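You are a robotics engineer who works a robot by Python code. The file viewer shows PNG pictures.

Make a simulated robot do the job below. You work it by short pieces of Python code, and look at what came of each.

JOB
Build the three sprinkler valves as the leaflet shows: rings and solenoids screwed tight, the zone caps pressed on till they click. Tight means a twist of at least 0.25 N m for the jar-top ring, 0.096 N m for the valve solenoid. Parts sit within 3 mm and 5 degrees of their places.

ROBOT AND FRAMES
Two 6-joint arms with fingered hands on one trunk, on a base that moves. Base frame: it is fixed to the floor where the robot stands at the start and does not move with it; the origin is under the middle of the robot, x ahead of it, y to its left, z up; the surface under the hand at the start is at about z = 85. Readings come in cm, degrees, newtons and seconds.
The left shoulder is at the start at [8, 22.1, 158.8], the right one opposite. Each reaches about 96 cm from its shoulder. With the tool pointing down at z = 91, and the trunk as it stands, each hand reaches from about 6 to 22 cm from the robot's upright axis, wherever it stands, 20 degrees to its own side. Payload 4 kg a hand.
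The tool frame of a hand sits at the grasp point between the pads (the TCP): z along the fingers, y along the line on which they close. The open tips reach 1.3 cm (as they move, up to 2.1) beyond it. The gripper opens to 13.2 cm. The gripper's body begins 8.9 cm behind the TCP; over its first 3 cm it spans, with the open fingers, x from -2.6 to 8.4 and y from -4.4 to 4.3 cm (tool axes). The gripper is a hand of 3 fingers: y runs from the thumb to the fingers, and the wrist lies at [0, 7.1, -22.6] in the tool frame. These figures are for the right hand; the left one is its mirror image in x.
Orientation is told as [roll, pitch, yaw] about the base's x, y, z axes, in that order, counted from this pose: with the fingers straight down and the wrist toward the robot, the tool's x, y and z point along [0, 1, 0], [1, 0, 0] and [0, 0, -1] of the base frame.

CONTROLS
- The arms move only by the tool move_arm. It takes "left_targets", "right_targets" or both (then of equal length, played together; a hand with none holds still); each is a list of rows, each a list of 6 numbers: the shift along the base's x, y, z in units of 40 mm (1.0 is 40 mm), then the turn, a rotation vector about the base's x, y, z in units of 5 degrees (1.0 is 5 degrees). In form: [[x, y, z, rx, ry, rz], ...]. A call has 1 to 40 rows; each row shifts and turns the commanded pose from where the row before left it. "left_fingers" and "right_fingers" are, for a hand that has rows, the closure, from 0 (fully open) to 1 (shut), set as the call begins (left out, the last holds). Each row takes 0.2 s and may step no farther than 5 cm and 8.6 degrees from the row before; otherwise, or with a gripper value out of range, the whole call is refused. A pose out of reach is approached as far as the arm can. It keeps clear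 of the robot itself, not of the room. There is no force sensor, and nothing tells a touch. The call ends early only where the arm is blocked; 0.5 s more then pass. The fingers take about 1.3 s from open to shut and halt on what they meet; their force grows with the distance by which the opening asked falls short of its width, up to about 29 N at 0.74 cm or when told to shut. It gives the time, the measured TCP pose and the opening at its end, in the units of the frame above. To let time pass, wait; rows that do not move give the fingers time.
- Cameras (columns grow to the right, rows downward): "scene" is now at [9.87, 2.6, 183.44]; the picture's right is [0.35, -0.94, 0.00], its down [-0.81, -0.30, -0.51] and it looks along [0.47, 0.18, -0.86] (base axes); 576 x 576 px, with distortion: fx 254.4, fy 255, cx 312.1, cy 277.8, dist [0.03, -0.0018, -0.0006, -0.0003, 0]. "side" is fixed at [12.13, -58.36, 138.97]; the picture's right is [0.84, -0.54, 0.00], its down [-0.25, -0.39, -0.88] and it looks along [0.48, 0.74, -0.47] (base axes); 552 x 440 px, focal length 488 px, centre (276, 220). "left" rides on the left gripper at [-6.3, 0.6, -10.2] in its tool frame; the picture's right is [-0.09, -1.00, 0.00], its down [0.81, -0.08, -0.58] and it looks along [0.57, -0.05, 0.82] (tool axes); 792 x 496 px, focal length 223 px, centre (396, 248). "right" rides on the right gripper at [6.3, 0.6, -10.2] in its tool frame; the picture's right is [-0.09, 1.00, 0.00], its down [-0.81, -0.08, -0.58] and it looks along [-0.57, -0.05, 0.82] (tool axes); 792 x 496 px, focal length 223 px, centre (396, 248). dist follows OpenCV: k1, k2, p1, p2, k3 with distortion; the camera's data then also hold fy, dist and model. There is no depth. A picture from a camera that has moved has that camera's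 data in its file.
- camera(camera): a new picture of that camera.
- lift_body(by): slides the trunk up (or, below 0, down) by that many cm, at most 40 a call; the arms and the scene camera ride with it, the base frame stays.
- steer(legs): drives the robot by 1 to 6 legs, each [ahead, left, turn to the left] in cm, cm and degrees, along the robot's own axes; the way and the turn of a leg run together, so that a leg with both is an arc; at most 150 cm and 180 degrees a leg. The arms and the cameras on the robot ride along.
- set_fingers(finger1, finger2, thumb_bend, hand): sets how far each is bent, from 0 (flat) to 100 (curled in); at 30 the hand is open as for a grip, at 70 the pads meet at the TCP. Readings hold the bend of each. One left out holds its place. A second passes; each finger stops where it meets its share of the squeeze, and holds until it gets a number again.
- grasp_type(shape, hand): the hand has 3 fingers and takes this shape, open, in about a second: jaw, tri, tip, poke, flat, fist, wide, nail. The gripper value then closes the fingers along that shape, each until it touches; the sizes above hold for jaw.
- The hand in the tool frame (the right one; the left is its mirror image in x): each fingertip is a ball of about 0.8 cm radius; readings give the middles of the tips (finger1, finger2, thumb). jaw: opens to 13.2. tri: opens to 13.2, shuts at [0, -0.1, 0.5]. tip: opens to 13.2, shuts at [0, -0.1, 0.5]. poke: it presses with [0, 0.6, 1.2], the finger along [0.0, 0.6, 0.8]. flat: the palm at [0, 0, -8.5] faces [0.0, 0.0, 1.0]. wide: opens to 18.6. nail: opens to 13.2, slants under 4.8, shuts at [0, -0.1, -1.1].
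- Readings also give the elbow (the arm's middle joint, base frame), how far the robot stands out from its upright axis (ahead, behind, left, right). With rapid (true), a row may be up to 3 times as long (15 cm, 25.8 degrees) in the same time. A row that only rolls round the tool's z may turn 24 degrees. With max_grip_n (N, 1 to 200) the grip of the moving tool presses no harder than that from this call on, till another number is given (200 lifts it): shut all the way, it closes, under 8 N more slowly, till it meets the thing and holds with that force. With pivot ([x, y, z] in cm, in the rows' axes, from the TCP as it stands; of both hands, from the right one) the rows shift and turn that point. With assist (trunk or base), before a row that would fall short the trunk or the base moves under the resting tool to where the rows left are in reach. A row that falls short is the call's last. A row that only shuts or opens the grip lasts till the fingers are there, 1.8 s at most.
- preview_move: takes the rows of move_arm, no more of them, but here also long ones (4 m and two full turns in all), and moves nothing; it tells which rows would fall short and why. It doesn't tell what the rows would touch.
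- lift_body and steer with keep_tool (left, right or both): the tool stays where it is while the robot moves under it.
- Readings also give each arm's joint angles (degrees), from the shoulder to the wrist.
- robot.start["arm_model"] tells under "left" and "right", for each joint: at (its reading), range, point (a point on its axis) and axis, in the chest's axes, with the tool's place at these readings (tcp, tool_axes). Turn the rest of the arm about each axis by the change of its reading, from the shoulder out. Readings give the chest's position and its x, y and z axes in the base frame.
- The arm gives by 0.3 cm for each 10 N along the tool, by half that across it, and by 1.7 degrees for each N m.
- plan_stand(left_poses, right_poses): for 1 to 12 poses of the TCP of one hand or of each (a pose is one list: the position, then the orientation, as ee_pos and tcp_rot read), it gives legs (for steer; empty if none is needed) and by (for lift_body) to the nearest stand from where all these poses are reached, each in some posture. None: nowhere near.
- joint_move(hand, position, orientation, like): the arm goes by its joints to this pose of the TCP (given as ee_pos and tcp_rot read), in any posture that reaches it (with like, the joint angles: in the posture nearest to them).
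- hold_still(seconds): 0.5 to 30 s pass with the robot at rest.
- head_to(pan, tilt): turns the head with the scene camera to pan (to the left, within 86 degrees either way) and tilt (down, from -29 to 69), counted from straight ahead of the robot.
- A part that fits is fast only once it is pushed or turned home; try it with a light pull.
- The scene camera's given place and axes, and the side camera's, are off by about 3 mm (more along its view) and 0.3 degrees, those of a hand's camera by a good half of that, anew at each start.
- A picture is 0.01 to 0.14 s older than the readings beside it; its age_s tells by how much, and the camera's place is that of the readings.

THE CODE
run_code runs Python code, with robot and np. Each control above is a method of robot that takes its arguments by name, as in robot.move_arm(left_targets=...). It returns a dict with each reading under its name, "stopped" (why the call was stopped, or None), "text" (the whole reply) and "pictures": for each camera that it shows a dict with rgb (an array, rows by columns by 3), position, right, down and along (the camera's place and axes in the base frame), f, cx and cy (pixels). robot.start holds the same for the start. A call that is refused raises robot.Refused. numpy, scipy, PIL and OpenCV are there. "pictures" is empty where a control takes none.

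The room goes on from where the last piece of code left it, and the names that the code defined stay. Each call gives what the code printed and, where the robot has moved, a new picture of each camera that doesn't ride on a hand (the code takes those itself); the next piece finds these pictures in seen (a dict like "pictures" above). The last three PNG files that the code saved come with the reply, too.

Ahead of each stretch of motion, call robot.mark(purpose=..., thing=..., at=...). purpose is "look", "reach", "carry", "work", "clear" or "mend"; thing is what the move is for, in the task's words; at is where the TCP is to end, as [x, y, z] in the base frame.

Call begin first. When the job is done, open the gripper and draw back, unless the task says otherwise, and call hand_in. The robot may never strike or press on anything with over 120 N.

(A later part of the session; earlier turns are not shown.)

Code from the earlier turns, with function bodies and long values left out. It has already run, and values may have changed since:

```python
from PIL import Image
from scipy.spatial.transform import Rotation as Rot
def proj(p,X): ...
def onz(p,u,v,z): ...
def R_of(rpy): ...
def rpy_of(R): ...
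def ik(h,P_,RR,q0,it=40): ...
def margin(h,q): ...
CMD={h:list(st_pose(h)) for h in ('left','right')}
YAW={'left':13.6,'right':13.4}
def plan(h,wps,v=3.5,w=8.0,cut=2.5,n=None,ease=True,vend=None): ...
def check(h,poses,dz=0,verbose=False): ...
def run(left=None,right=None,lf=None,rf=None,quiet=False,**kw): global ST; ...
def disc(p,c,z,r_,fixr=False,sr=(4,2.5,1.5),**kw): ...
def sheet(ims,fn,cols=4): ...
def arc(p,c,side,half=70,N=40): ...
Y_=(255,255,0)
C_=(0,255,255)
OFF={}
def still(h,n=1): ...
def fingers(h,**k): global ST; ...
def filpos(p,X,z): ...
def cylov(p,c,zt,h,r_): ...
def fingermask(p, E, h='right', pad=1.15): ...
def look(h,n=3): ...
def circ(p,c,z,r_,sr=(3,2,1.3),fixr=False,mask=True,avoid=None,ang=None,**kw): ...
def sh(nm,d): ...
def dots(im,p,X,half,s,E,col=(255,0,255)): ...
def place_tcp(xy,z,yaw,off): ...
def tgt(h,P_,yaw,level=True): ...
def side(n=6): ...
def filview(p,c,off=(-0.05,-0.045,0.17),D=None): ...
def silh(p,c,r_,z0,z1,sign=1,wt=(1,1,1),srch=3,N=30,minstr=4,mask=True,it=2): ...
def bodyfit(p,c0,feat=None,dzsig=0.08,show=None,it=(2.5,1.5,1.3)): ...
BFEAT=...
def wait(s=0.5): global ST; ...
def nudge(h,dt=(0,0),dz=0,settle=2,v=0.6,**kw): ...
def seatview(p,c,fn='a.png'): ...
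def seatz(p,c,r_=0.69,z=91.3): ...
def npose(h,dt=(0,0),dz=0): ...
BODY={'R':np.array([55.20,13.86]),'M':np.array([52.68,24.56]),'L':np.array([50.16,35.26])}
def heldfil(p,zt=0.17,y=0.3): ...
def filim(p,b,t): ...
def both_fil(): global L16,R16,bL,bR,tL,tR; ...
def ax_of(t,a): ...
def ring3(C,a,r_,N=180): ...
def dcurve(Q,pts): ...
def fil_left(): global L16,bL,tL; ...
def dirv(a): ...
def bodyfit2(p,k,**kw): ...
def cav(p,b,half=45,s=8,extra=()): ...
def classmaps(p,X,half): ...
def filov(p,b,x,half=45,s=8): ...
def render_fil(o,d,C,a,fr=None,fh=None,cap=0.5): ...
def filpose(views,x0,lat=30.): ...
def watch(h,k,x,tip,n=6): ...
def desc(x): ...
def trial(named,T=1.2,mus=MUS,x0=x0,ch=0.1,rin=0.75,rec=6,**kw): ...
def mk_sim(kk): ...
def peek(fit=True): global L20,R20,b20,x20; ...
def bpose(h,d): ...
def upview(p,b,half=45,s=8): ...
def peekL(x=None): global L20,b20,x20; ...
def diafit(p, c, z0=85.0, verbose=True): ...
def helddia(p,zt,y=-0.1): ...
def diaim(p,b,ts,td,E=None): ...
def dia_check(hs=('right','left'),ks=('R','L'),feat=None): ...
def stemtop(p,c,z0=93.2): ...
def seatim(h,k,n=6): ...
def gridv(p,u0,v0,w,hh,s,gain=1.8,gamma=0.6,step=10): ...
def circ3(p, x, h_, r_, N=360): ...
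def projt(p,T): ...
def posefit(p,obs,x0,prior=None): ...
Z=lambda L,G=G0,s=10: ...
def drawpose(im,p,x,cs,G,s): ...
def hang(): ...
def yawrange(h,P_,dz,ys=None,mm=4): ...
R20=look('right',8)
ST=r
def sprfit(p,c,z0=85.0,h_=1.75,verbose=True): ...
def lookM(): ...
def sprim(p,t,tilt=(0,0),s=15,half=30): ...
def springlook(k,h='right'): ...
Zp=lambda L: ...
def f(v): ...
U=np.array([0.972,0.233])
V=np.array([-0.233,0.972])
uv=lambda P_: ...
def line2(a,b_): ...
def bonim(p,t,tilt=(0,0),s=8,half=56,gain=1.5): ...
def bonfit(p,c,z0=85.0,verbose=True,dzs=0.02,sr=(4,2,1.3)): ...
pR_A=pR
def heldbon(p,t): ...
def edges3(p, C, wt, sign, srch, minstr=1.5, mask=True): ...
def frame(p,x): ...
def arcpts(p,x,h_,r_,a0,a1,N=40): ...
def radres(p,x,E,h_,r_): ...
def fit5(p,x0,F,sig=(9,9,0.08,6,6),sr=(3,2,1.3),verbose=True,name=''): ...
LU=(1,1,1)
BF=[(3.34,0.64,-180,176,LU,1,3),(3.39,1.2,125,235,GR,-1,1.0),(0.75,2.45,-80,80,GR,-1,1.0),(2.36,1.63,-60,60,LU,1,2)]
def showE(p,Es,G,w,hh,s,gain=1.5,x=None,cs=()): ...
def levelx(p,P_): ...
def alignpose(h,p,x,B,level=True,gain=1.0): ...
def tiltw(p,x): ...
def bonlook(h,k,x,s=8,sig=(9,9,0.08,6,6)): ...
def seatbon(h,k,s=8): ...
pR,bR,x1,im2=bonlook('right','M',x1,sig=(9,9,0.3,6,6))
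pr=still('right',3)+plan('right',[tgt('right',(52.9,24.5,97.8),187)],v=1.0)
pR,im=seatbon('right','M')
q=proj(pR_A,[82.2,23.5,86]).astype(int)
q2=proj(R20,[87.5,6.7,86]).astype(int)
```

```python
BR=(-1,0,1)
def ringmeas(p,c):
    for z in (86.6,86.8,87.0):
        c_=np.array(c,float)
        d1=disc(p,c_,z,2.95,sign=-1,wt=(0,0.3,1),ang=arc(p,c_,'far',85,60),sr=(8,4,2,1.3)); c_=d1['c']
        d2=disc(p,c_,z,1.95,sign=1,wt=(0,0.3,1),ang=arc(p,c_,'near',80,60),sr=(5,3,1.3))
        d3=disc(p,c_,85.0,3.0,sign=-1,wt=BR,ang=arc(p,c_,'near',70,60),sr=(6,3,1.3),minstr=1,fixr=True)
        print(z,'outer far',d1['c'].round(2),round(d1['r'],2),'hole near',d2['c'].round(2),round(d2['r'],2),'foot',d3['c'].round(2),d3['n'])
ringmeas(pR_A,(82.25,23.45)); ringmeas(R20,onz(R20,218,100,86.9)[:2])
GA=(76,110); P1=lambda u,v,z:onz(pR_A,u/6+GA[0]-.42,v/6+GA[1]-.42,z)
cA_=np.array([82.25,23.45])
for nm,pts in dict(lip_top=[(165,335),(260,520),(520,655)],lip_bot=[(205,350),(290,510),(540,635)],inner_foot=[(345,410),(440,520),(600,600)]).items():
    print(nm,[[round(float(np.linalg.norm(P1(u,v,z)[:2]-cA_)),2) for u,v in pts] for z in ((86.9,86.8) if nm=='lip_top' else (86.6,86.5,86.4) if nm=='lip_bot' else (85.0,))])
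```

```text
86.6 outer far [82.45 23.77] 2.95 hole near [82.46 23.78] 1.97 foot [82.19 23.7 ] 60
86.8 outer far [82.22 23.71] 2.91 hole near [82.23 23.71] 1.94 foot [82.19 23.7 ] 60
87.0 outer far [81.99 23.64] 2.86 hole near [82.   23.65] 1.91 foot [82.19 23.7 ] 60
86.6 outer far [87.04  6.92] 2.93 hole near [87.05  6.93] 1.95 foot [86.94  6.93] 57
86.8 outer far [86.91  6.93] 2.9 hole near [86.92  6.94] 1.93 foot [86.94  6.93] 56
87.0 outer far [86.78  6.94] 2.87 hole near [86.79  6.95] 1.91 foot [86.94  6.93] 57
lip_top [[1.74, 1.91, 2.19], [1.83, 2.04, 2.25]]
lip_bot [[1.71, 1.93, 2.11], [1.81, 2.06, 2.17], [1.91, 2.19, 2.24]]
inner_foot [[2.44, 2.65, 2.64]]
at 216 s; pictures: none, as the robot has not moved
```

```python
robot.mark(purpose='reach',thing='jar-top ring',at=[82.2,23.7,86.7])
OFF['right']=np.array([-0.22,-0.16,0.22])
pr=plan('right',[tgt('right',(60,22,98.5),185),tgt('right',(77,21.5,95),182),tgt('right',(81.8,23.2,92),182),tgt('right',(82.2,23.7,90.0),182)],v=3.5,cut=2)
pl=plan('left',[tgt('left',(40.5,60.5,95),-113)],v=1.8)
print(check('right',pr),check('left',pl))
for x in pr:
    R_=R_of([x[4],x[5],x[3]]); print([uv(x[:3]+R_@np.array(q)).tolist() for q in [(-2.8,-4.6,-13),(-1.3,-8.2,-4.3),(-3.5,3,-20)]])
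```

```text
((np.float64(26.9), 0, array([ -47.,    4.,  111.,  -31.,  -88., -133.])), array([ -23.,   34.,   53.,  -26.,  -55., -137.])) ((np.float64(11.3), 7, array([  34.,  -12.,  122.,  -13.,  -72., -161.])), array([  34.,  -12.,  122.,  -13.,  -72., -161.]))
[[63.7, 12.7, 110.8], [67.1, 10.8, 102.1], [56.2, 14.3, 117.8]]
[[66.6, 10.9, 111.1], [70.0, 8.9, 102.4], [59.1, 12.6, 118.1]]
[[69.6, 9.3, 111.1], [73.0, 7.3, 102.4], [62.1, 11.1, 118.0]]
[[72.8, 8.4, 110.4], [76.2, 6.3, 101.7], [65.4, 10.3, 117.4]]
[[76.0, 7.5, 109.7], [79.3, 5.4, 101.1], [68.6, 9.4, 116.7]]
[[79.2, 6.5, 109.1], [82.5, 4.4, 100.4], [71.8, 8.6, 116.0]]
[[82.4, 5.6, 108.4], [85.7, 3.5, 99.7], [75.0, 7.8, 115.3]]
[[85.6, 5.0, 107.4], [88.9, 2.8, 98.8], [78.2, 7.2, 114.4]]
[[88.5, 5.2, 105.8], [91.8, 3.1, 97.1], [81.1, 7.4, 112.7]]
[[90.3, 5.6, 103.9], [93.6, 3.4, 95.3], [83.0, 7.8, 110.9]]
[[90.6, 5.8, 102.8], [93.9, 3.6, 94.1], [83.3, 8.0, 109.8]]
at 216 s; pictures: none, as the robot has not moved
```

```python
pr=plan('right',[tgt('right',(60,22,98.5),187),tgt('right',(77,21.5,95),190),tgt('right',(81.8,23.2,92),190),tgt('right',(82.2,23.7,90.0),190)],v=3.5,cut=2)
print(check('right',pr))
run(right=pr+[pr[-1]]*2,left=pl,rf=0.4)
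RF=[(1.8,1.94,-75,75,(0,0.3,1),1,3),(1.8,2.9,110,250,(-0.5,0,1),-1,1.5),(0.0,3.0,-60,60,(-1,0,1),-1,0.8),(1.5,1.94,120,240,LU,1,3)]
RC=[(1.8,1.94,C_),(1.8,2.9,C_),(0,3.0,Y_)]
pR=look('right',8); x1,E1=fit5(pR,levelx(pR,[82.2,23.7,85]),RF,sig=(9,9,0.05,.1,.1),sr=(6,3,2,1.3),name='ring')
sheet([showE(pR,E1,(330,130),135,135,8,x=x1,cs=RC)],'a.png',1); Image.fromarray(pR['rgb']).save('b.png')
```

```text
((np.float64(21.0), 7, array([ -23.,   23.,   78.,  -19.,  -65., -151.])), array([ -22.,   33.,   55.,  -20.,  -52., -147.]))
t=219.1 left at [40.5  60.56 94.72] rot [0.0, 0.0, -113.1] err [-0.14  0.15 -0.02] [-0.04 -0.02 -0.1 ] w=5.18 q=[34.3, -12.9, 0.0, 122.8, -12.8, -71.8, -161.1] chest z 146.9
t=219.1 right at [82.02 23.78 89.81] rot [-0.1, 0.4, -170.2] err [-0.4  -0.08  0.03] [-0.01  0.   -0.2 ] w=7.98 q=[-21.9, 30.7, 0.0, 59.0, -20.2, -53.8, -147.6] chest z 146.9
ring pose [0.088, 0.08, 4.793, -0.13, -0.442] [(37, 0.009), (35, -0.002), (30, -0.005), (24, 0.039)]
at 219 s; pictures: scene, side, a.png, b.png
```

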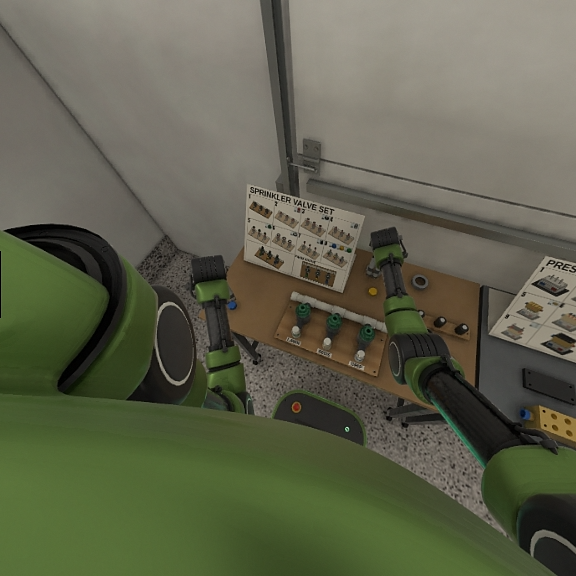

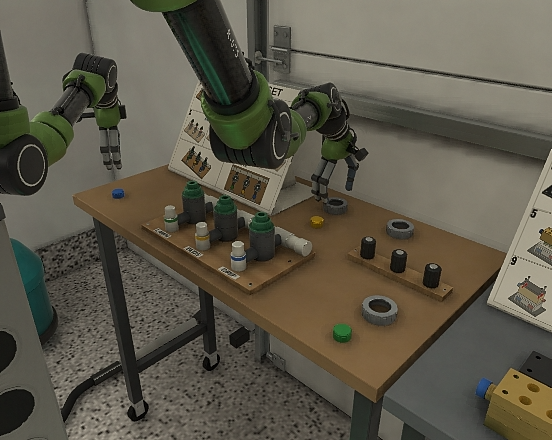

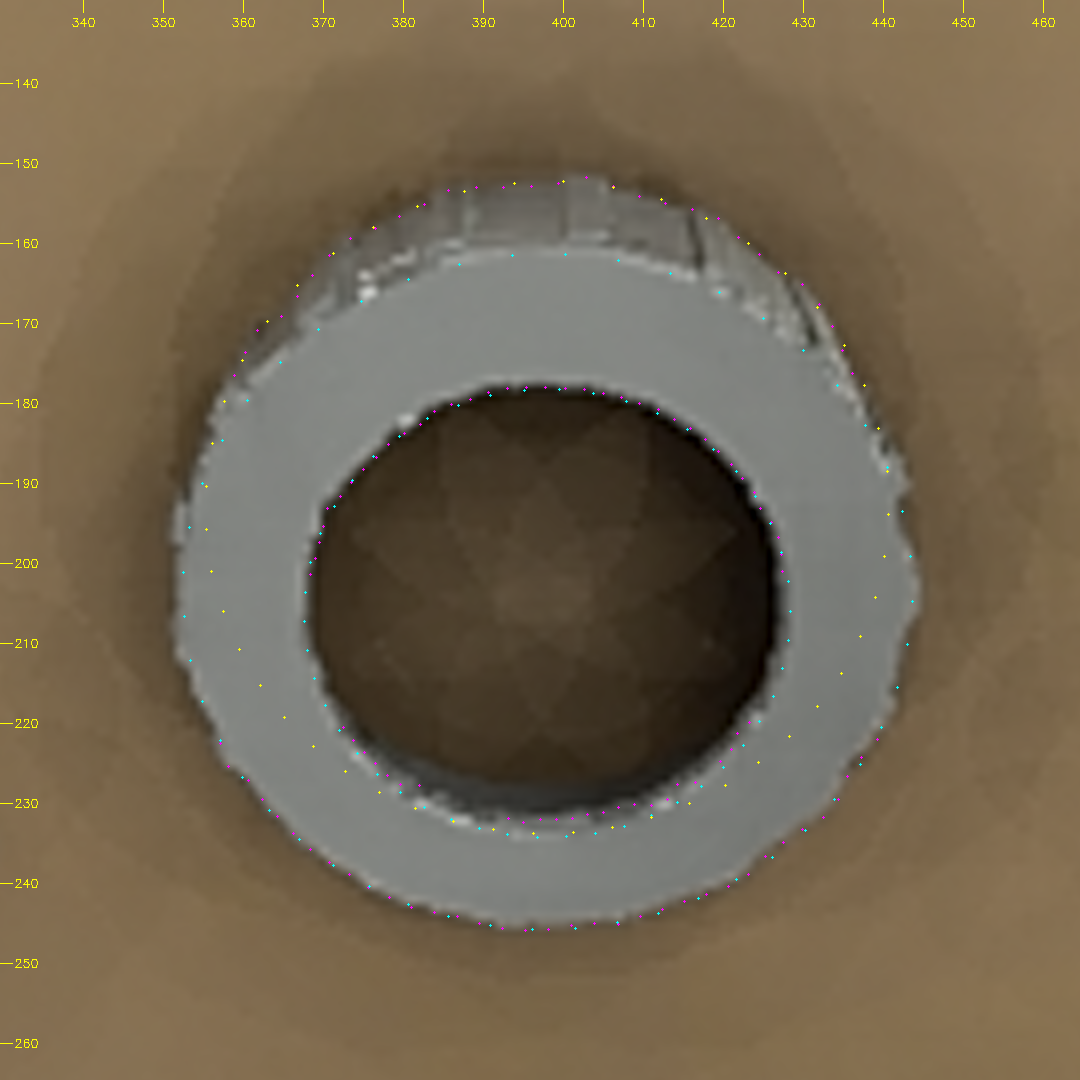

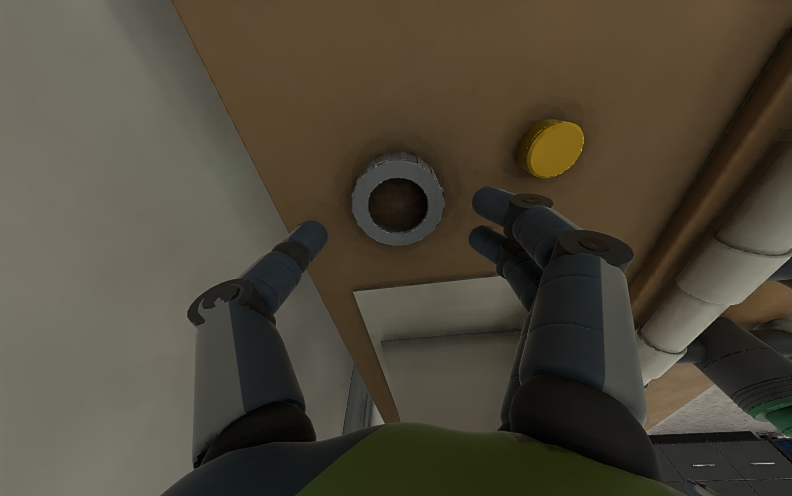

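```python
pR_RA=pR
def settle_d(h):
    """the drift to expect as the arm's offset returns to its usual value"""
    return TYP[h]-(np.array(ST[h+'_ee_pos'])-CMD[h][0])
TYP={'right':np.array([-0.22,-0.16,0.22]),'left':np.array([-0.08,0.05,0.2])}
def goto_part(h,p,x,want,gain=0.7):
    d=p['Rt']@(x[:3]-np.array(want))-gain*settle_d(h); return d
d=goto_part('right',pR,x1,(0,0.1,1.7)); print(d)
pr=plan('right',[bpose('right',(d[0],d[1],-1.3)),bpose('right',d)],v=0.9,cut=0.4)
run(right=pr+[pr[-1]],rf=0.45)
pR=look('right',4); x1,E1=fit5(pR,levelx(pR,[82.2,23.7,85]),RF,sig=(9,9,0.05,.1,.1),sr=(6,3,2,1.3),name='ring')
assert abs(x1[0])<0.35 and abs(x1[1]-0.1)<0.4 and 1.45<x1[2]<1.95
run(right=still('right',5),rf=1.0,max_grip_n=6)
pR=look('right',6); x1,E1=fit5(pR,x1,RF,name='held'); print(ST['right_fingertips'])
sheet([showE(pR,E1,(330,150),135,135,8,x=x1,cs=RC)],'a.png',1)
```

```text
[-0.07 -0.02 -3.23]
t=220.7 right at [82.09 23.78 86.69] rot [-0.1, 0.4, -170.2] err [-0.26 -0.06  0.14] [-0.01  0.   -0.2 ] w=7.25 q=[-21.8, 31.8, 0.0, 51.9, -22.0, -48.2, -144.9] chest z 146.9
ring pose [0.002, 0.059, 1.672, -0.103, -0.419] [(37, 0.006), (35, 0.001), (29, -0.01), (25, 0.001)]
t=222.7 right at [82.1  23.83 86.7 ] rot [-0.1, 0.4, -170.2] err [-0.25 -0.01  0.15] [-0.01  0.   -0.2 ] w=5.13 q=[-21.9, 31.9, 0.0, 51.8, -22.0, -48.2, -144.8] chest z 146.9
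held pose [0.048, 0.159, 1.646, 0.514, 0.526] [(37, -0.001), (32, 0.001), (30, -0.006), (28, -0.0)]
[[1.25, 3.52, 0.5], [-1.15, 3.31, 0.51], [-0.05, -3.45, 0.41]]
at 223 s; pictures: scene, side, a.png
```

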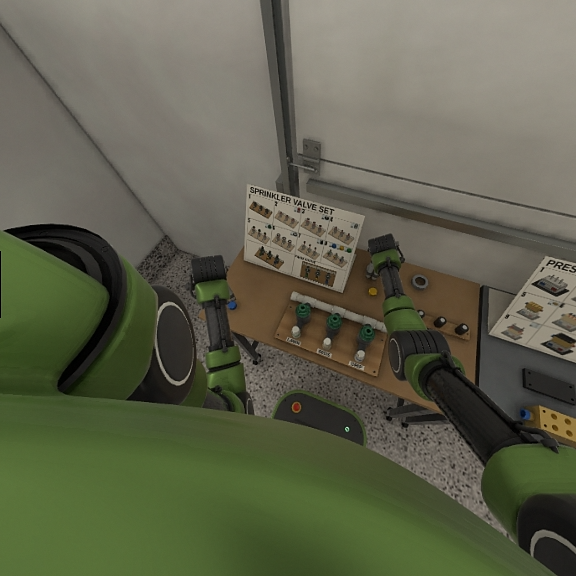

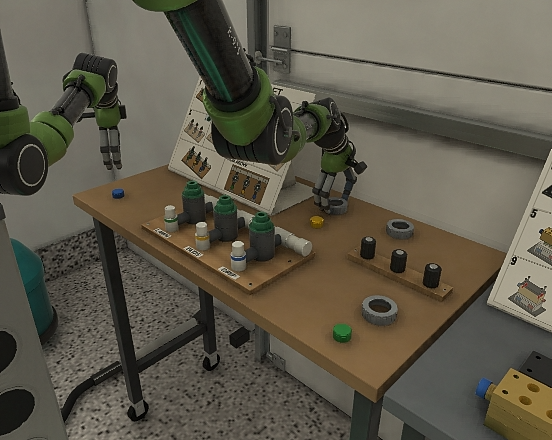

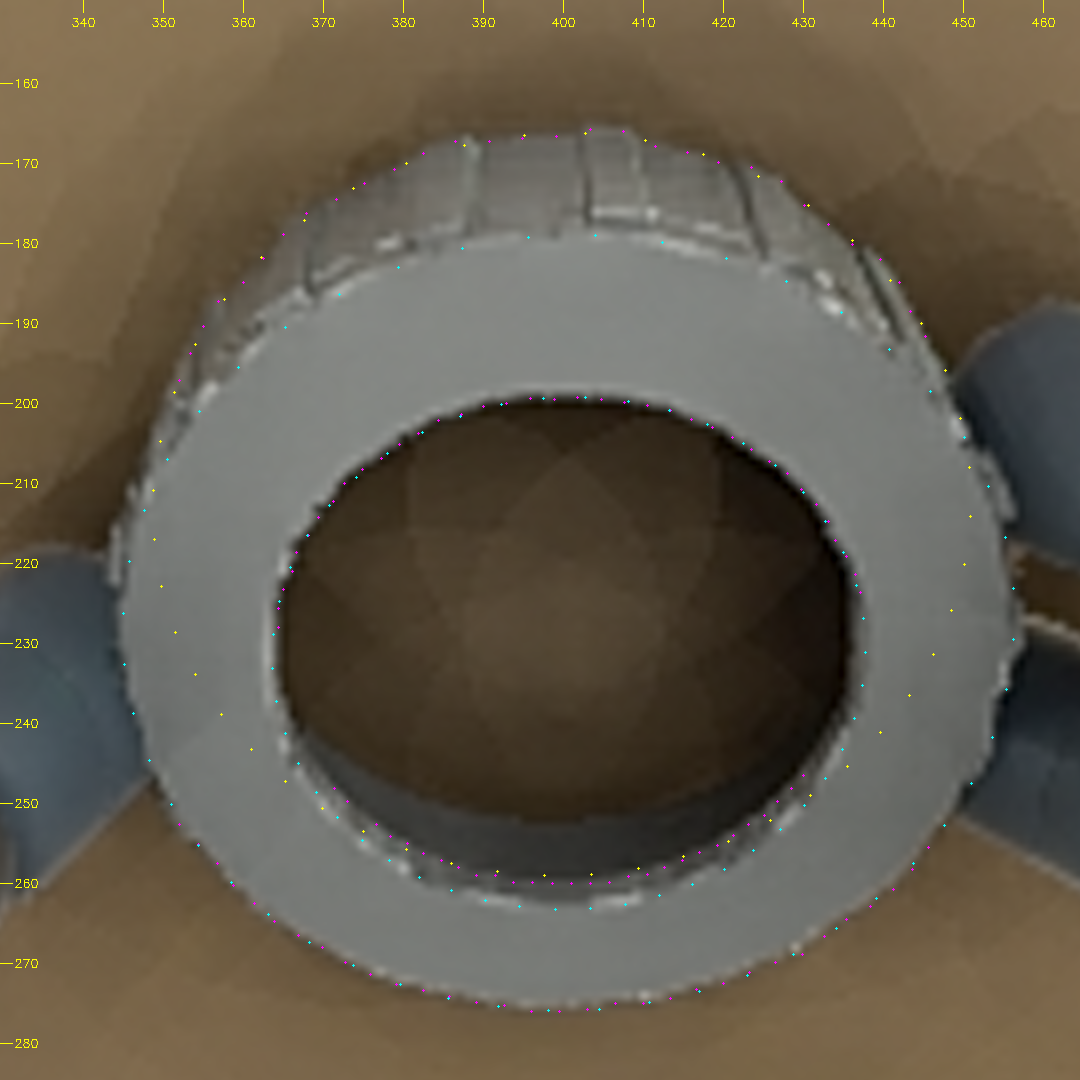

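```python
robot.mark(purpose='carry',thing='jar-top ring onto the left valve',at=[50.3,35.3,95.4])
BODY['L']=np.array([50.17,35.24])
Y0=222
Pt=place_tcp(BODY['L'],95.45,Y0,x1[:2])
pr=plan('right',[bpose('right',(-0.3,-0.3,4.5)),tgt('right',(72,20.5,96),190),tgt('right',(61,23,98.8),197),tgt('right',(Pt[0]+0.3,Pt[1]-0.4,98.6),Y0),tgt('right',Pt,Y0)],v=3.3,cut=1.3)
print(len(pr),check('right',pr))
for x in pr[::2]:
    R_=R_of([x[4],x[5],x[3]]); print(x[:4].round(1),[uv(x[:3]+R_@np.array(q)).tolist() for q in [(-2.8,-4.6,-13),(-1.3,-8.0,-4.3)]])
run(right=pr+[pr[-1]]*3)
BF2=[(3.34,0.64,-180,176,LU,1,3),(3.39,1.2,-60,60,LU,-1,0.8)]
def ringlook(h,k,x,s=7,sig=(9,9,0.08,4,4),F=None):
    p=look(h,8); x,Es=fit5(p,x,F or RF2,sig=sig,name='ring'); b=bodyfit2(p,k,feat=[BFEAT[0]],dzsig=0.01); G=(330,125)
    xb,Eb=fit5(p,levelx(p,[*b['c'],91.87]),BF2[:1],sig=(9,9,0.03,.01,.01),name='hole',verbose=False); ob=frame(p,xb)[0]
    im=showE(p,Es+Eb,G,140,160,s,x=x,cs=RC)
    im=drawpose(im,p,levelx(p,[*b['c'],92.5]),[(-6.3,2.5,(255,0,255))],G,s)
    o=frame(p,x)[0]; print('ring bottom',o.round(2),'body-ring',(b['c']-o[:2]).round(3),'bonnet-ring',(ob-o)[:2].round(3),'tilt',tiltw(p,x)); b['cb']=ob[:2]; return p,b,x,im
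RF2=[(1.8,1.94,-75,75,(0,0,1),1,2),(1.8,2.9,110,250,(-0.5,0,1),-1,1.5),(1.5,1.94,120,240,LU,1,3),(0.0,3.0,-60,60,LU,0,1.5)]
pR,b,x1,im=ringlook('right','L',x1); sheet([im],'a.png',1)
```

```text
16 ((np.float64(16.3), 13, array([ -53.,   11.,  102.,  -17.,  -77., -156.])), array([ -54.,   11.,   97.,  -17.,  -72., -154.]))
[ 82.2  23.7  88.3 190. ] [[90.1, 6.4, 101.3], [93.5, 4.7, 92.6]]
[ 78.9  22.6  92.6 190. ] [[86.7, 6.1, 105.6], [90.0, 4.4, 96.9]]
[ 73.5  20.9  95.3 190. ] [[81.1, 5.7, 108.3], [84.4, 4.0, 99.6]]
[ 67.7  21.6  97.  192.9] [[75.5, 8.0, 110.0], [78.9, 6.5, 101.3]]
[ 61.8  23.   98.5 196.8] [[69.9, 11.0, 111.5], [73.4, 9.7, 102.8]]
[ 57.5  27.4  98.6 206.1] [[66.2, 17.0, 111.6], [69.8, 16.3, 102.9]]
[ 53.4  32.1  98.5 215.9] [[62.6, 23.1, 111.5], [66.3, 23.0, 102.8]]
[ 50.7  35.3  96.4 222. ] [[60.2, 27.2, 109.4], [63.9, 27.5, 100.7]]
t=226.6 right at [50.31 35.28 95.31] rot [0.4, -0.5, -137.9] err [-0.27 -0.17  0.01] [-0.66  0.1   0.1 ] w=5.15 q=[-54.7, 10.5, 0.0, 98.3, -17.4, -72.9, -154.1] chest z 146.81
ring pose [0.03, 0.144, 1.663, 0.508, 0.738] [(37, -0.002), (32, 0.002), (23, 0.0), (27, -0.013)]
body [50.102, 35.264] dz 0.0 [(31, 0.0)] in tool [-0.031, 0.182, 2.915]
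ring bottom [50.17 35.25 93.75] body-ring [-0.07  0.01] bonnet-ring [-0.13  0.06] tilt [-0.1 -0.4]
at 227 s; pictures: scene, side, a.png
```

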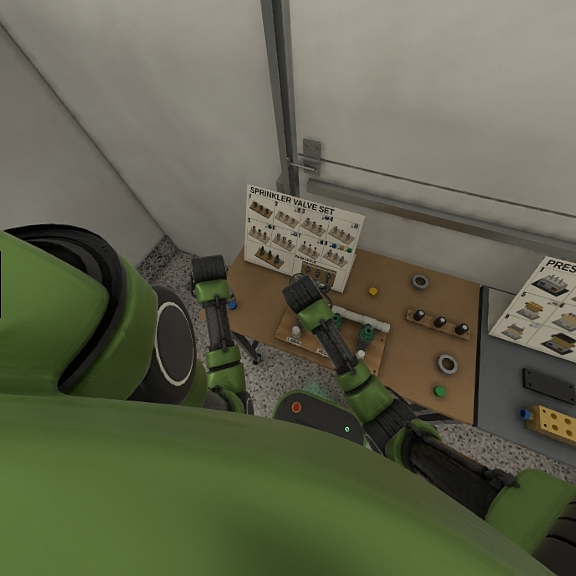

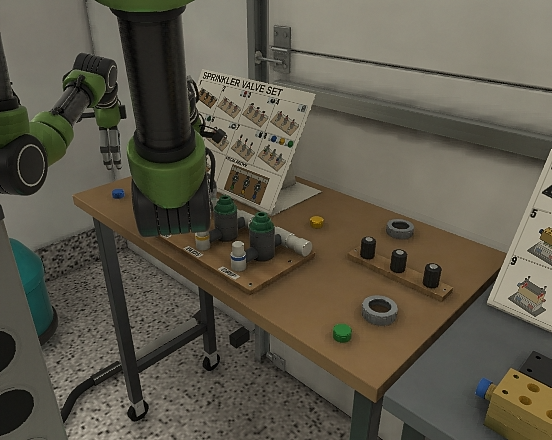

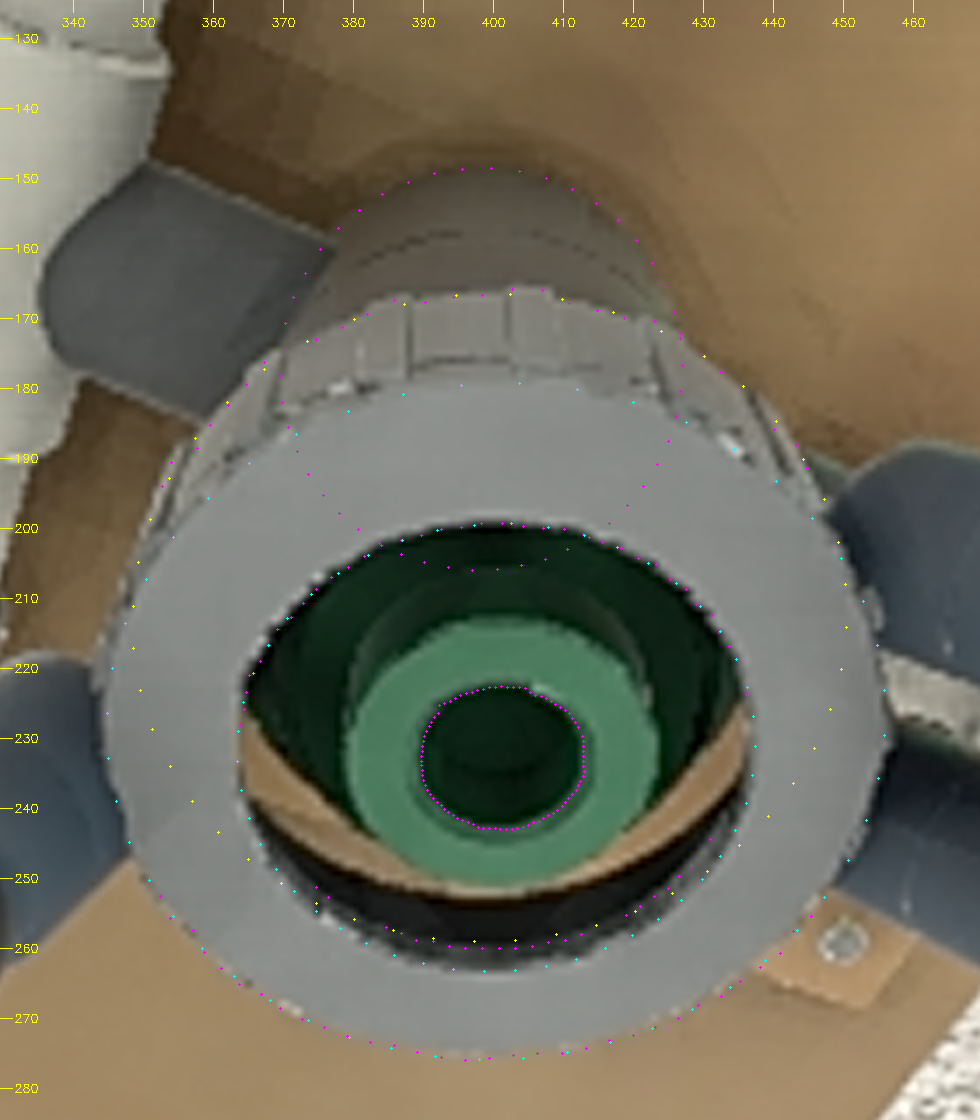

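```python
d=np.r_[(b['c']+b['cb'])/2-frame(pR,x1)[0][:2],92.98-frame(pR,x1)[0][2]]-0.6*settle_d('right'); print(d)
pr=plan('right',[bpose('right',d)],v=0.3)
run(right=pr+[pr[-1]]*2)
pR,b,x1,im=ringlook('right','L',x1); sheet([im],'a.png',1)
```

```text
[-0.13  0.03 -0.9 ]
t=228.1 right at [50.24 35.35 94.5 ] rot [0.4, -0.5, -137.9] err [-0.21 -0.13  0.1 ] [-0.66  0.1   0.1 ] w=5.15 q=[-54.9, 10.4, 0.0, 97.0, -17.6, -71.6, -153.5] chest z 146.81
ring pose [0.027, 0.147, 1.662, 0.862, 0.577] [(37, 0.002), (32, -0.003), (16, 0.004), (28, -0.014)]
body [50.141, 35.243] dz -0.0 [(33, 0.001)] in tool [0.147, 0.206, 1.947]
ring bottom [50.1  35.37 92.78] body-ring [ 0.04 -0.13] bonnet-ring [ 0.01 -0.11] tilt [ 0.3 -0.5]
at 228 s; pictures: scene, side, a.png
```

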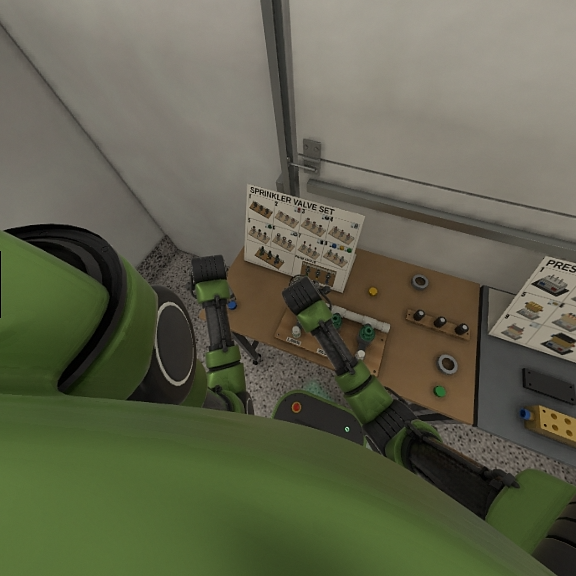

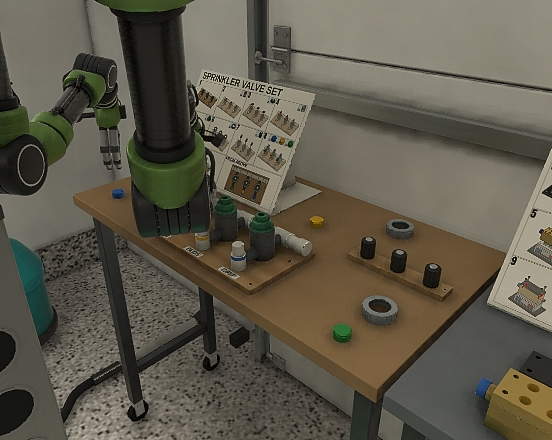

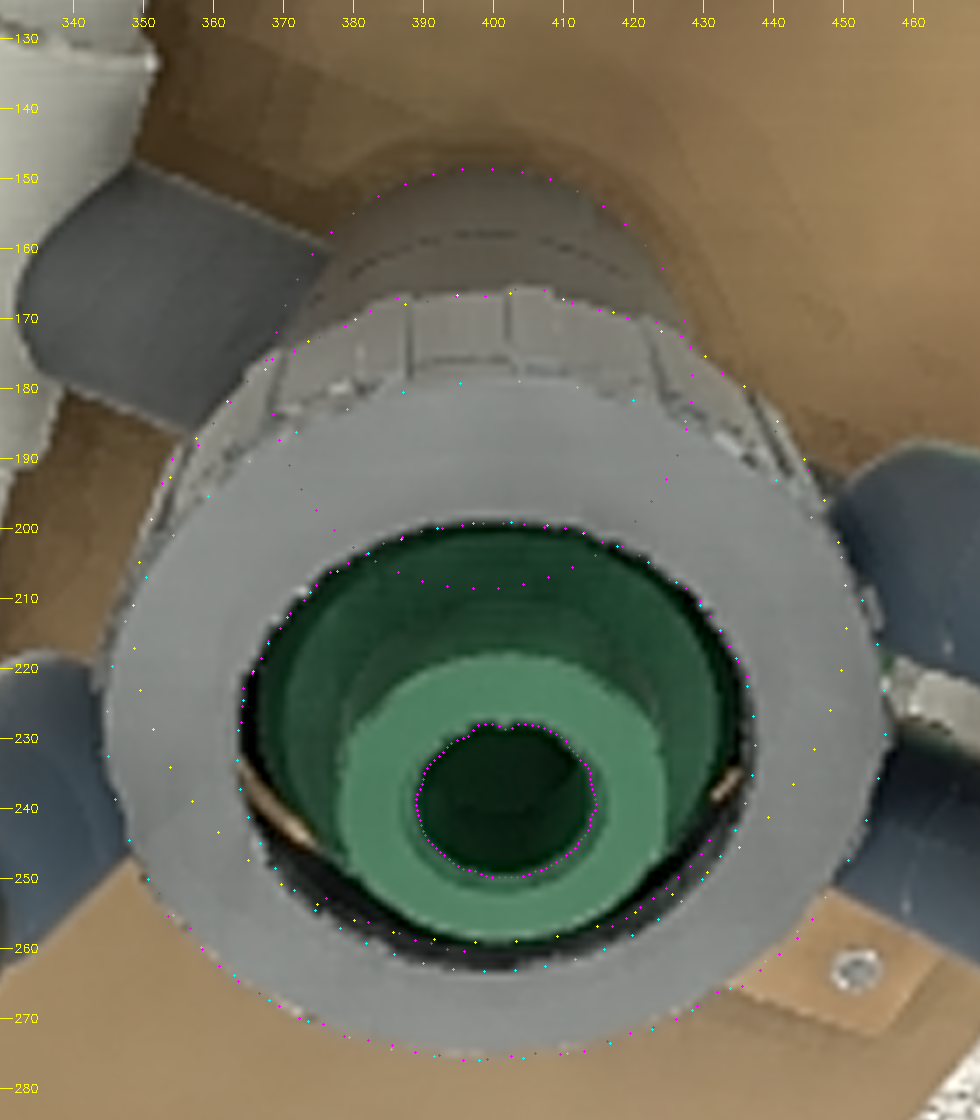

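```python
pr=plan('right',[bpose('right',(0.02,-0.08,-0.05)),bpose('right',(0.02,-0.08,-0.95))],v=0.18,cut=0.02)
run(right=pr+[pr[-1]]*2)
pR,b,x1,im=ringlook('right','L',x1,sig=(9,9,0.3,4,4)); sheet([im],'a.png',1); print(ST['right_fingertips'])
```

```text
t=230.0 right at [50.22 35.26 93.95] rot [0.1, -0.3, -137.9] err [-0.25 -0.14  0.5 ] [-0.31  0.15  0.1 ] w=5.13 q=[-54.8, 10.0, 0.0, 96.6, -17.6, -70.8, -153.3] chest z 146.85
ring pose [-0.024, 0.105, 1.618, 1.224, 0.692] [(37, 0.002), (31, -0.001), (1, -0.056), (28, -0.009)]
body [50.137, 35.133] dz -0.0 [(33, 0.0)] in tool [0.081, 0.119, 1.438]
ring bottom [50.08 35.22 92.32] body-ring [ 0.06 -0.09] bonnet-ring [ 0.03 -0.1 ] tilt [ 0.4 -1.1]
[[1.2, 3.38, 0.51], [-1.15, 3.31, 0.51], [-0.05, -3.45, 0.41]]
at 230 s; pictures: scene, side, a.png
```

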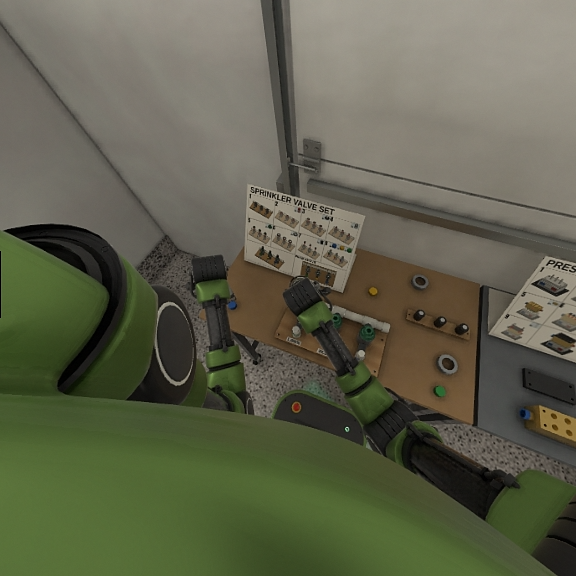

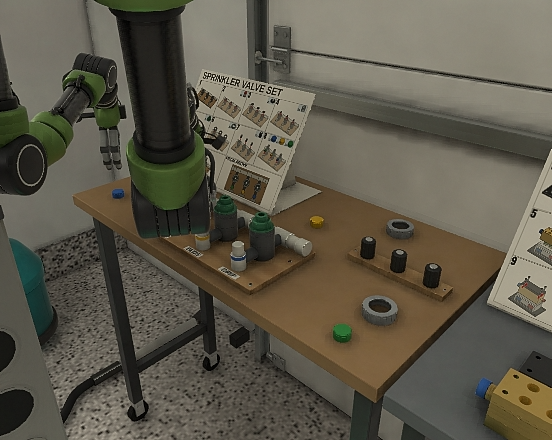

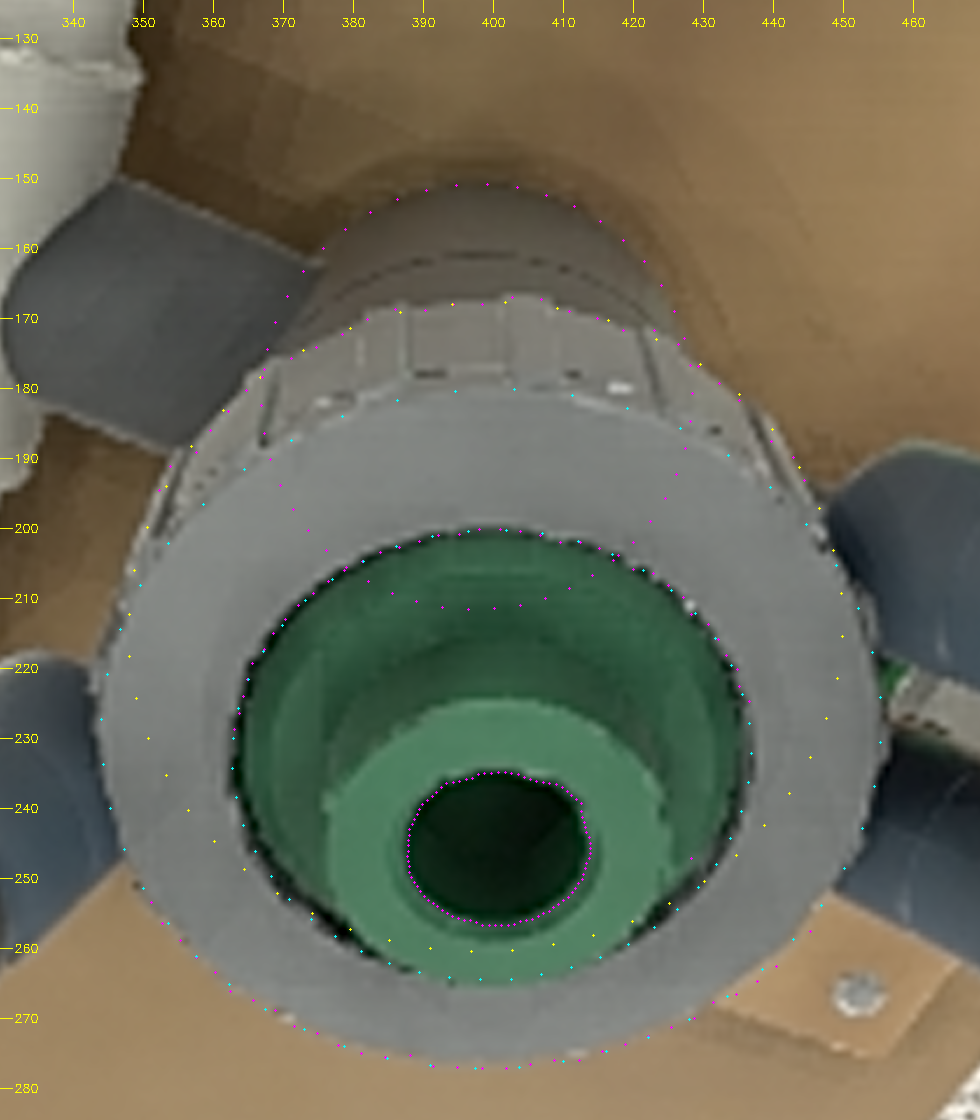

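```python
def turnposes(h,y1,off,dz=0,step=8.3,c=None,ease=True,tilt=None):
    """turn about the vertical through the part's axis (tool offset off), keeping the command's world tilt"""
    p0,R0_=CMD[h]; y0=YAW[h]; T=R0_@R_of([0,0,y0]).T if tilt is None else tilt
    c=p0+R0_@np.array([off[0],off[1],0]) if c is None else np.array(c,float)
    n=int(np.ceil(abs(y1-y0)/step+(0.6 if ease else 0))); wt=np.ones(n)
    if ease and n>2: wt[0]=0.75; wt[-1]=0.65
    out=[]
    for f in np.cumsum(wt)/wt.sum():
        y=y0+f*(y1-y0); R_=T@R_of([0,0,y]); e=rpy_of(R_); P_=c-R_@np.array([off[0],off[1],0])+[0,0,dz*f]
        out.append(np.array([*P_,y+((e[2]-y+180)%360-180),e[0],e[1]]))
    return out
robot.mark(purpose='work',thing='screw the left jar-top ring',at=[50.2,35.3,93.8])
pr=turnposes('right',150,(0.05,0.12),dz=-0.03)
print(len(pr),check('right',pr,verbose=False))
run(right=pr,max_grip_n=8)
pR,b,x1,im=ringlook('right','L',x1,sig=(9,9,0.3,4,4)); sheet([im],'a.png',1); print(ST['right_fingertips']); print(ST["right joints allow a turn about the tool's z of"])
```

```text
10 ((np.float64(9.5), 9, array([ -58.,   22.,   78.,  -41., -106.,  -87.])), array([ -58.,   22.,   78.,  -41., -106.,  -87.]))
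t=232.5 right at [50.41 35.2  93.79] rot [0.0, 0.0, 150.2] err [-0.13 -0.07  0.37] [-0.03 -0.01  0.2 ] w=5.02 q=[-58.9, 21.2, 0.0, 80.7, -41.0, -106.8, -88.2] chest z 146.85
ring pose [0.01, 0.083, 1.498, 1.512, 1.716] [(37, 0.001), (21, 0.012), (4, -0.065), (26, -0.003)]
body [50.137, 35.295] dz 0.0 [(30, 0.0)] in tool [0.115, 0.161, 1.344]
ring bottom [50.26 35.35 92.35] body-ring [-0.12 -0.05] bonnet-ring [-0.08 -0.04] tilt [-2.3 -0.6]
[[1.2, 3.38, 0.51], [-1.15, 3.31, 0.51], [0.02, -3.3, 0.46]]
[10.0, -80.0]
at 232 s; pictures: scene, side, a.png
```

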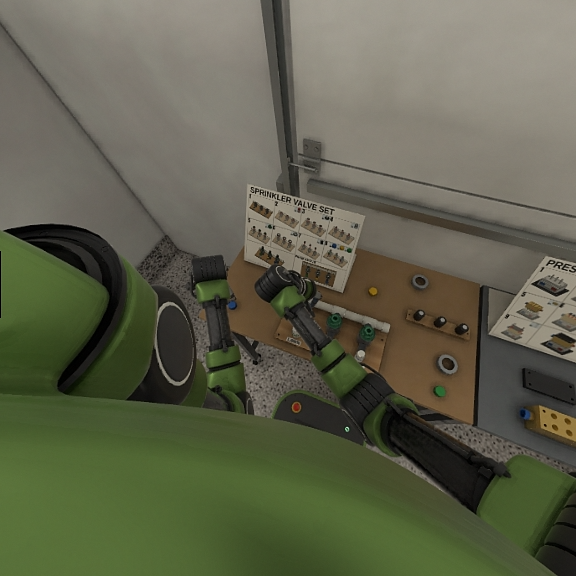

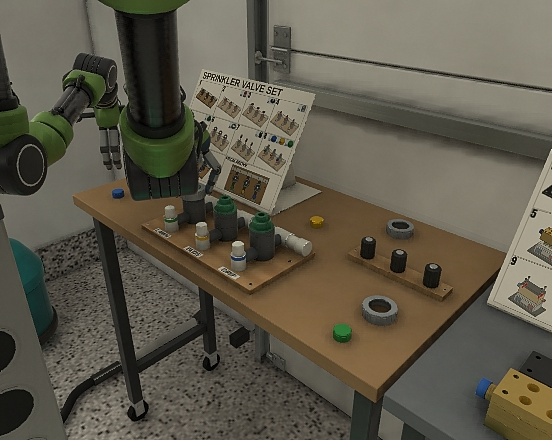

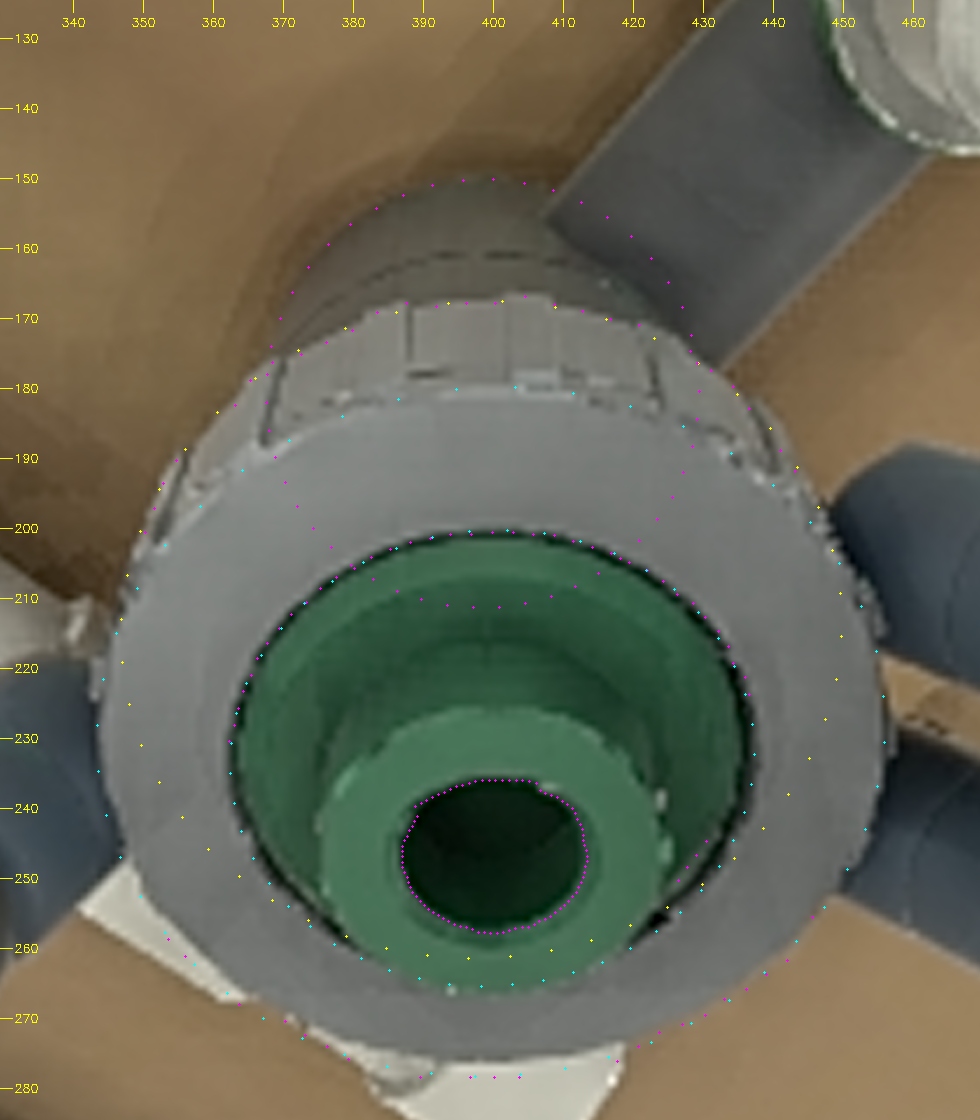

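```python
print([(j['range']) for j in robot.start['arm_model']['right']['joints']] if 'joints' in robot.start['arm_model']['right'] else robot.start['arm_model']['right'])
def yr2(h,P_,chest,head=13.7,mm=5,y0=None,q0=None):
    Rc=Rot.from_euler('z',head,degrees=True).as_matrix(); c=np.array(chest,float)
    sh=c+Rc@[8,22.1 if h=='left' else -22.1,0]; az=np.degrees(np.arctan2(*(np.array(P_[:2])-sh[:2])[::-1])); sg=-1 if h=='right' else 1
    q=np.array([-37,-9,0,110,-28,-70,-138.]) if h=='right' else np.array([-15,-15,0,110,-24,-70,-140.]); ys=[];why=None
    y=az-sg*145
    for _ in range(3): q,ok=ik(h,Rc.T@(np.array(P_)-c),Rc.T@R_of([0,0,y]),q)
    qs=q.copy(); lim=[]
    for d in (-sg,sg):
        q=qs.copy(); yy=y; last=None
        while abs(yy-y)<330:
            q,ok=ik(h,Rc.T@(np.array(P_)-c),Rc.T@R_of([0,0,yy]),q)
            if not(ok and min(margin(h,q),q[3]-22)>mm): break
            last=yy; yy+=d*4
        lim.append(None if last is None else int(round(last)))
    return lim,round(float(np.linalg.norm(np.array(P_[:2])-sh[:2])),1)
ch=np.array([15.98,9.36,158.8])
for z in (94,98.5):
  for back,left in ((0,0),(5,0),(9,0),(13,0),(16,0),(0,-11),(5,-8),(8,-8),(0,-22)):
    c=ch+np.r_[-back*U+left*V,0]
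    print(z,(back,left),[(k,)+yr2('right',(*BODY[k],z),c) for k in 'RML'],'| left',[(k,)+yr2('left',(*BODY[k],z),c) for k in 'RML'])
```

```text
{'at': [-10.7, 40.72, 0.0, 36.19, 7.63, -115.82, 11.62], 'range': [[-107.0, 107.0], [-66.0, 124.0], [0.0, 0.0], [2.0, 147.0], [-164.0, 164.0], [-115.0, 115.0], [-172.0, 172.0]], 'point': [[7.47, -22.31, 10.37], [7.51, -22.29, 0.01], [14.74, -20.92, -8.49], [34.45, -17.18, -25.84], [44.1, -15.35, -31.99], [66.38, -11.14, -37.17], [61.93, -11.13, -42.58]], 'axis': [[0.0031, 0.0013, -1.0], [0.1857, -0.9826, -0.0007], [0.0, 0.0, 0.0], [0.1857, -0.9826, -0.0007], [0.9578, 0.1812, -0.2231], [0.1549, -0.9793, -0.1302], [-0.6351, 0.0023, -0.7724]], 'slides': [False, False, False, False, False, False, False], 'tcp': [59.53, -11.08, -59.8], 'tool_axes': [[0.0006, 1.0, 0.0024], [0.9999, -0.0007, 0.01], [0.01, 0.0024, -0.9999]]}
94 (0, 0) [('R', [212, 108], 35.6), ('M', [225, 117], 42.1), ('L', [234, 70], 50.2)] | left [('R', [-196, -88], 41.2), ('M', [-182, -78], 35.1), ('L', [-164, -64], 31.8)]
94 (5, 0) [('R', [208, 100], 40.0), ('M', [221, 101], 45.9), ('L', [230, 122], 53.4)] | left [('R', [-192, -76], 45.2), ('M', [-179, -71], 39.6), ('L', [-163, -59], 36.7)]
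94 (9, 0) [('R', [206, 94], 43.7), ('M', [218, 78], 49.1), ('L', [227, 147], 56.2)] | left [('R', [-189, -57], 48.4), ('M', [-177, -65], 43.3), ('L', [-162, -54], 40.7)]
94 (13, 0) [('R', [204, 80], 47.4), ('M', [215, 99], 52.4), ('L', [224, 168], 59.1)] | left [('R', [-187, -59], 51.8), ('M', [-175, -51], 47.1), ('L', [-162, -46], 44.6)]
94 (16, 0) [('R', [203, 47], 50.2), ('M', [213, 121], 55.0), ('L', [222, 186], 61.4)] | left [('R', [-185, -85], 54.4), ('M', [-174, 166], 49.9), ('L', [-161, -37], 47.6)]
94 (0, -11) [('R', [225, 117], 42.0), ('M', [234, -106], 50.1), ('L', [241, 181], 59.2)] | left [('R', [-182, -78], 35.1), ('M', [-164, -64], 31.7), ('L', [-145, -45], 31.9)]
94 (5, -8) [('R', [218, 106], 44.1), ('M', [228, 96], 51.2), ('L', [235, 179], 59.5)] | left [('R', [-183, -75], 40.9), ('M', [-168, -64], 37.2), ('L', [-151, -47], 36.5)]
94 (8, -8) [('R', [215, 95], 46.6), ('M', [225, 117], 53.4), ('L', [233, 193], 61.4)] | left [('R', [-181, -69], 43.6), ('M', [-167, -59], 40.1), ('L', [-151, -43], 39.5)]
94 (0, -22) [('R', [234, -106], 50.1), ('M', [241, 181], 59.2), ('L', [None, None], 68.7)] | left [('R', [-164, -64], 31.7), ('M', [-145, -45], 31.9), ('L', [-127, -23], 35.7)]
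98.5 (0, 0) [('R', [212, 120], 35.6), ('M', [225, 129], 42.1), ('L', [234, 126], 50.2)] | left [('R', [-196, -100], 41.2), ('M', [-182, -90], 35.1), ('L', [-164, -76], 31.8)]
98.5 (5, 0) [('R', [208, 112], 40.0), ('M', [221, 121], 45.9), ('L', [230, 98], 53.4)] | left [('R', [-192, -92], 45.2), ('M', [-179, -83], 39.6), ('L', [-163, -71], 36.7)]
98.5 (9, 0) [('R', [206, 110], 43.7), ('M', [218, 110], 49.1), ('L', [227, 119], 56.2)] | left [('R', [-189, -85], 48.4), ('M', [-177, -81], 43.3), ('L', [-162, -66], 40.7)]
98.5 (13, 0) [('R', [204, 100], 47.4), ('M', [215, 95], 52.4), ('L', [224, 140], 59.1)] | left [('R', [-187, -71], 51.8), ('M', [-175, -71], 47.1), ('L', [-162, -62], 44.6)]
98.5 (16, 0) [('R', [203, 95], 50.2), ('M', [213, 89], 55.0), ('L', [222, 158], 61.4)] | left [('R', [-185, -53], 54.4), ('M', [-174, -66], 49.9), ('L', [-161, -57], 47.6)]
98.5 (0, -11) [('R', [225, 129], 42.0), ('M', [234, 126], 50.1), ('L', [241, 157], 59.2)] | left [('R', [-182, -90], 35.1), ('M', [-164, -76], 31.7), ('L', [-145, -57], 31.9)]
98.5 (5, -8) [('R', [218, 118], 44.1), ('M', [228, 116], 51.2), ('L', [235, 155], 59.5)] | left [('R', [-183, -87], 40.9), ('M', [-168, -76], 37.2), ('L', [-151, -59], 36.5)]
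98.5 (8, -8) [('R', [215, 115], 46.6), ('M', [225, 93], 53.4), ('L', [233, 169], 61.4)] | left [('R', [-181, -85], 43.6), ('M', [-167, -71], 40.1), ('L', [-151, -59], 39.5)]
98.5 (0, -22) [('R', [234, 126], 50.1), ('M', [241, 157], 59.2), ('L', [None, None], 68.7)] | left [('R', [-164, -76], 31.7), ('M', [-145, -57], 31.9), ('L', [-127, -35], 35.7)]
at 232 s; pictures: none, as the robot has not moved
```

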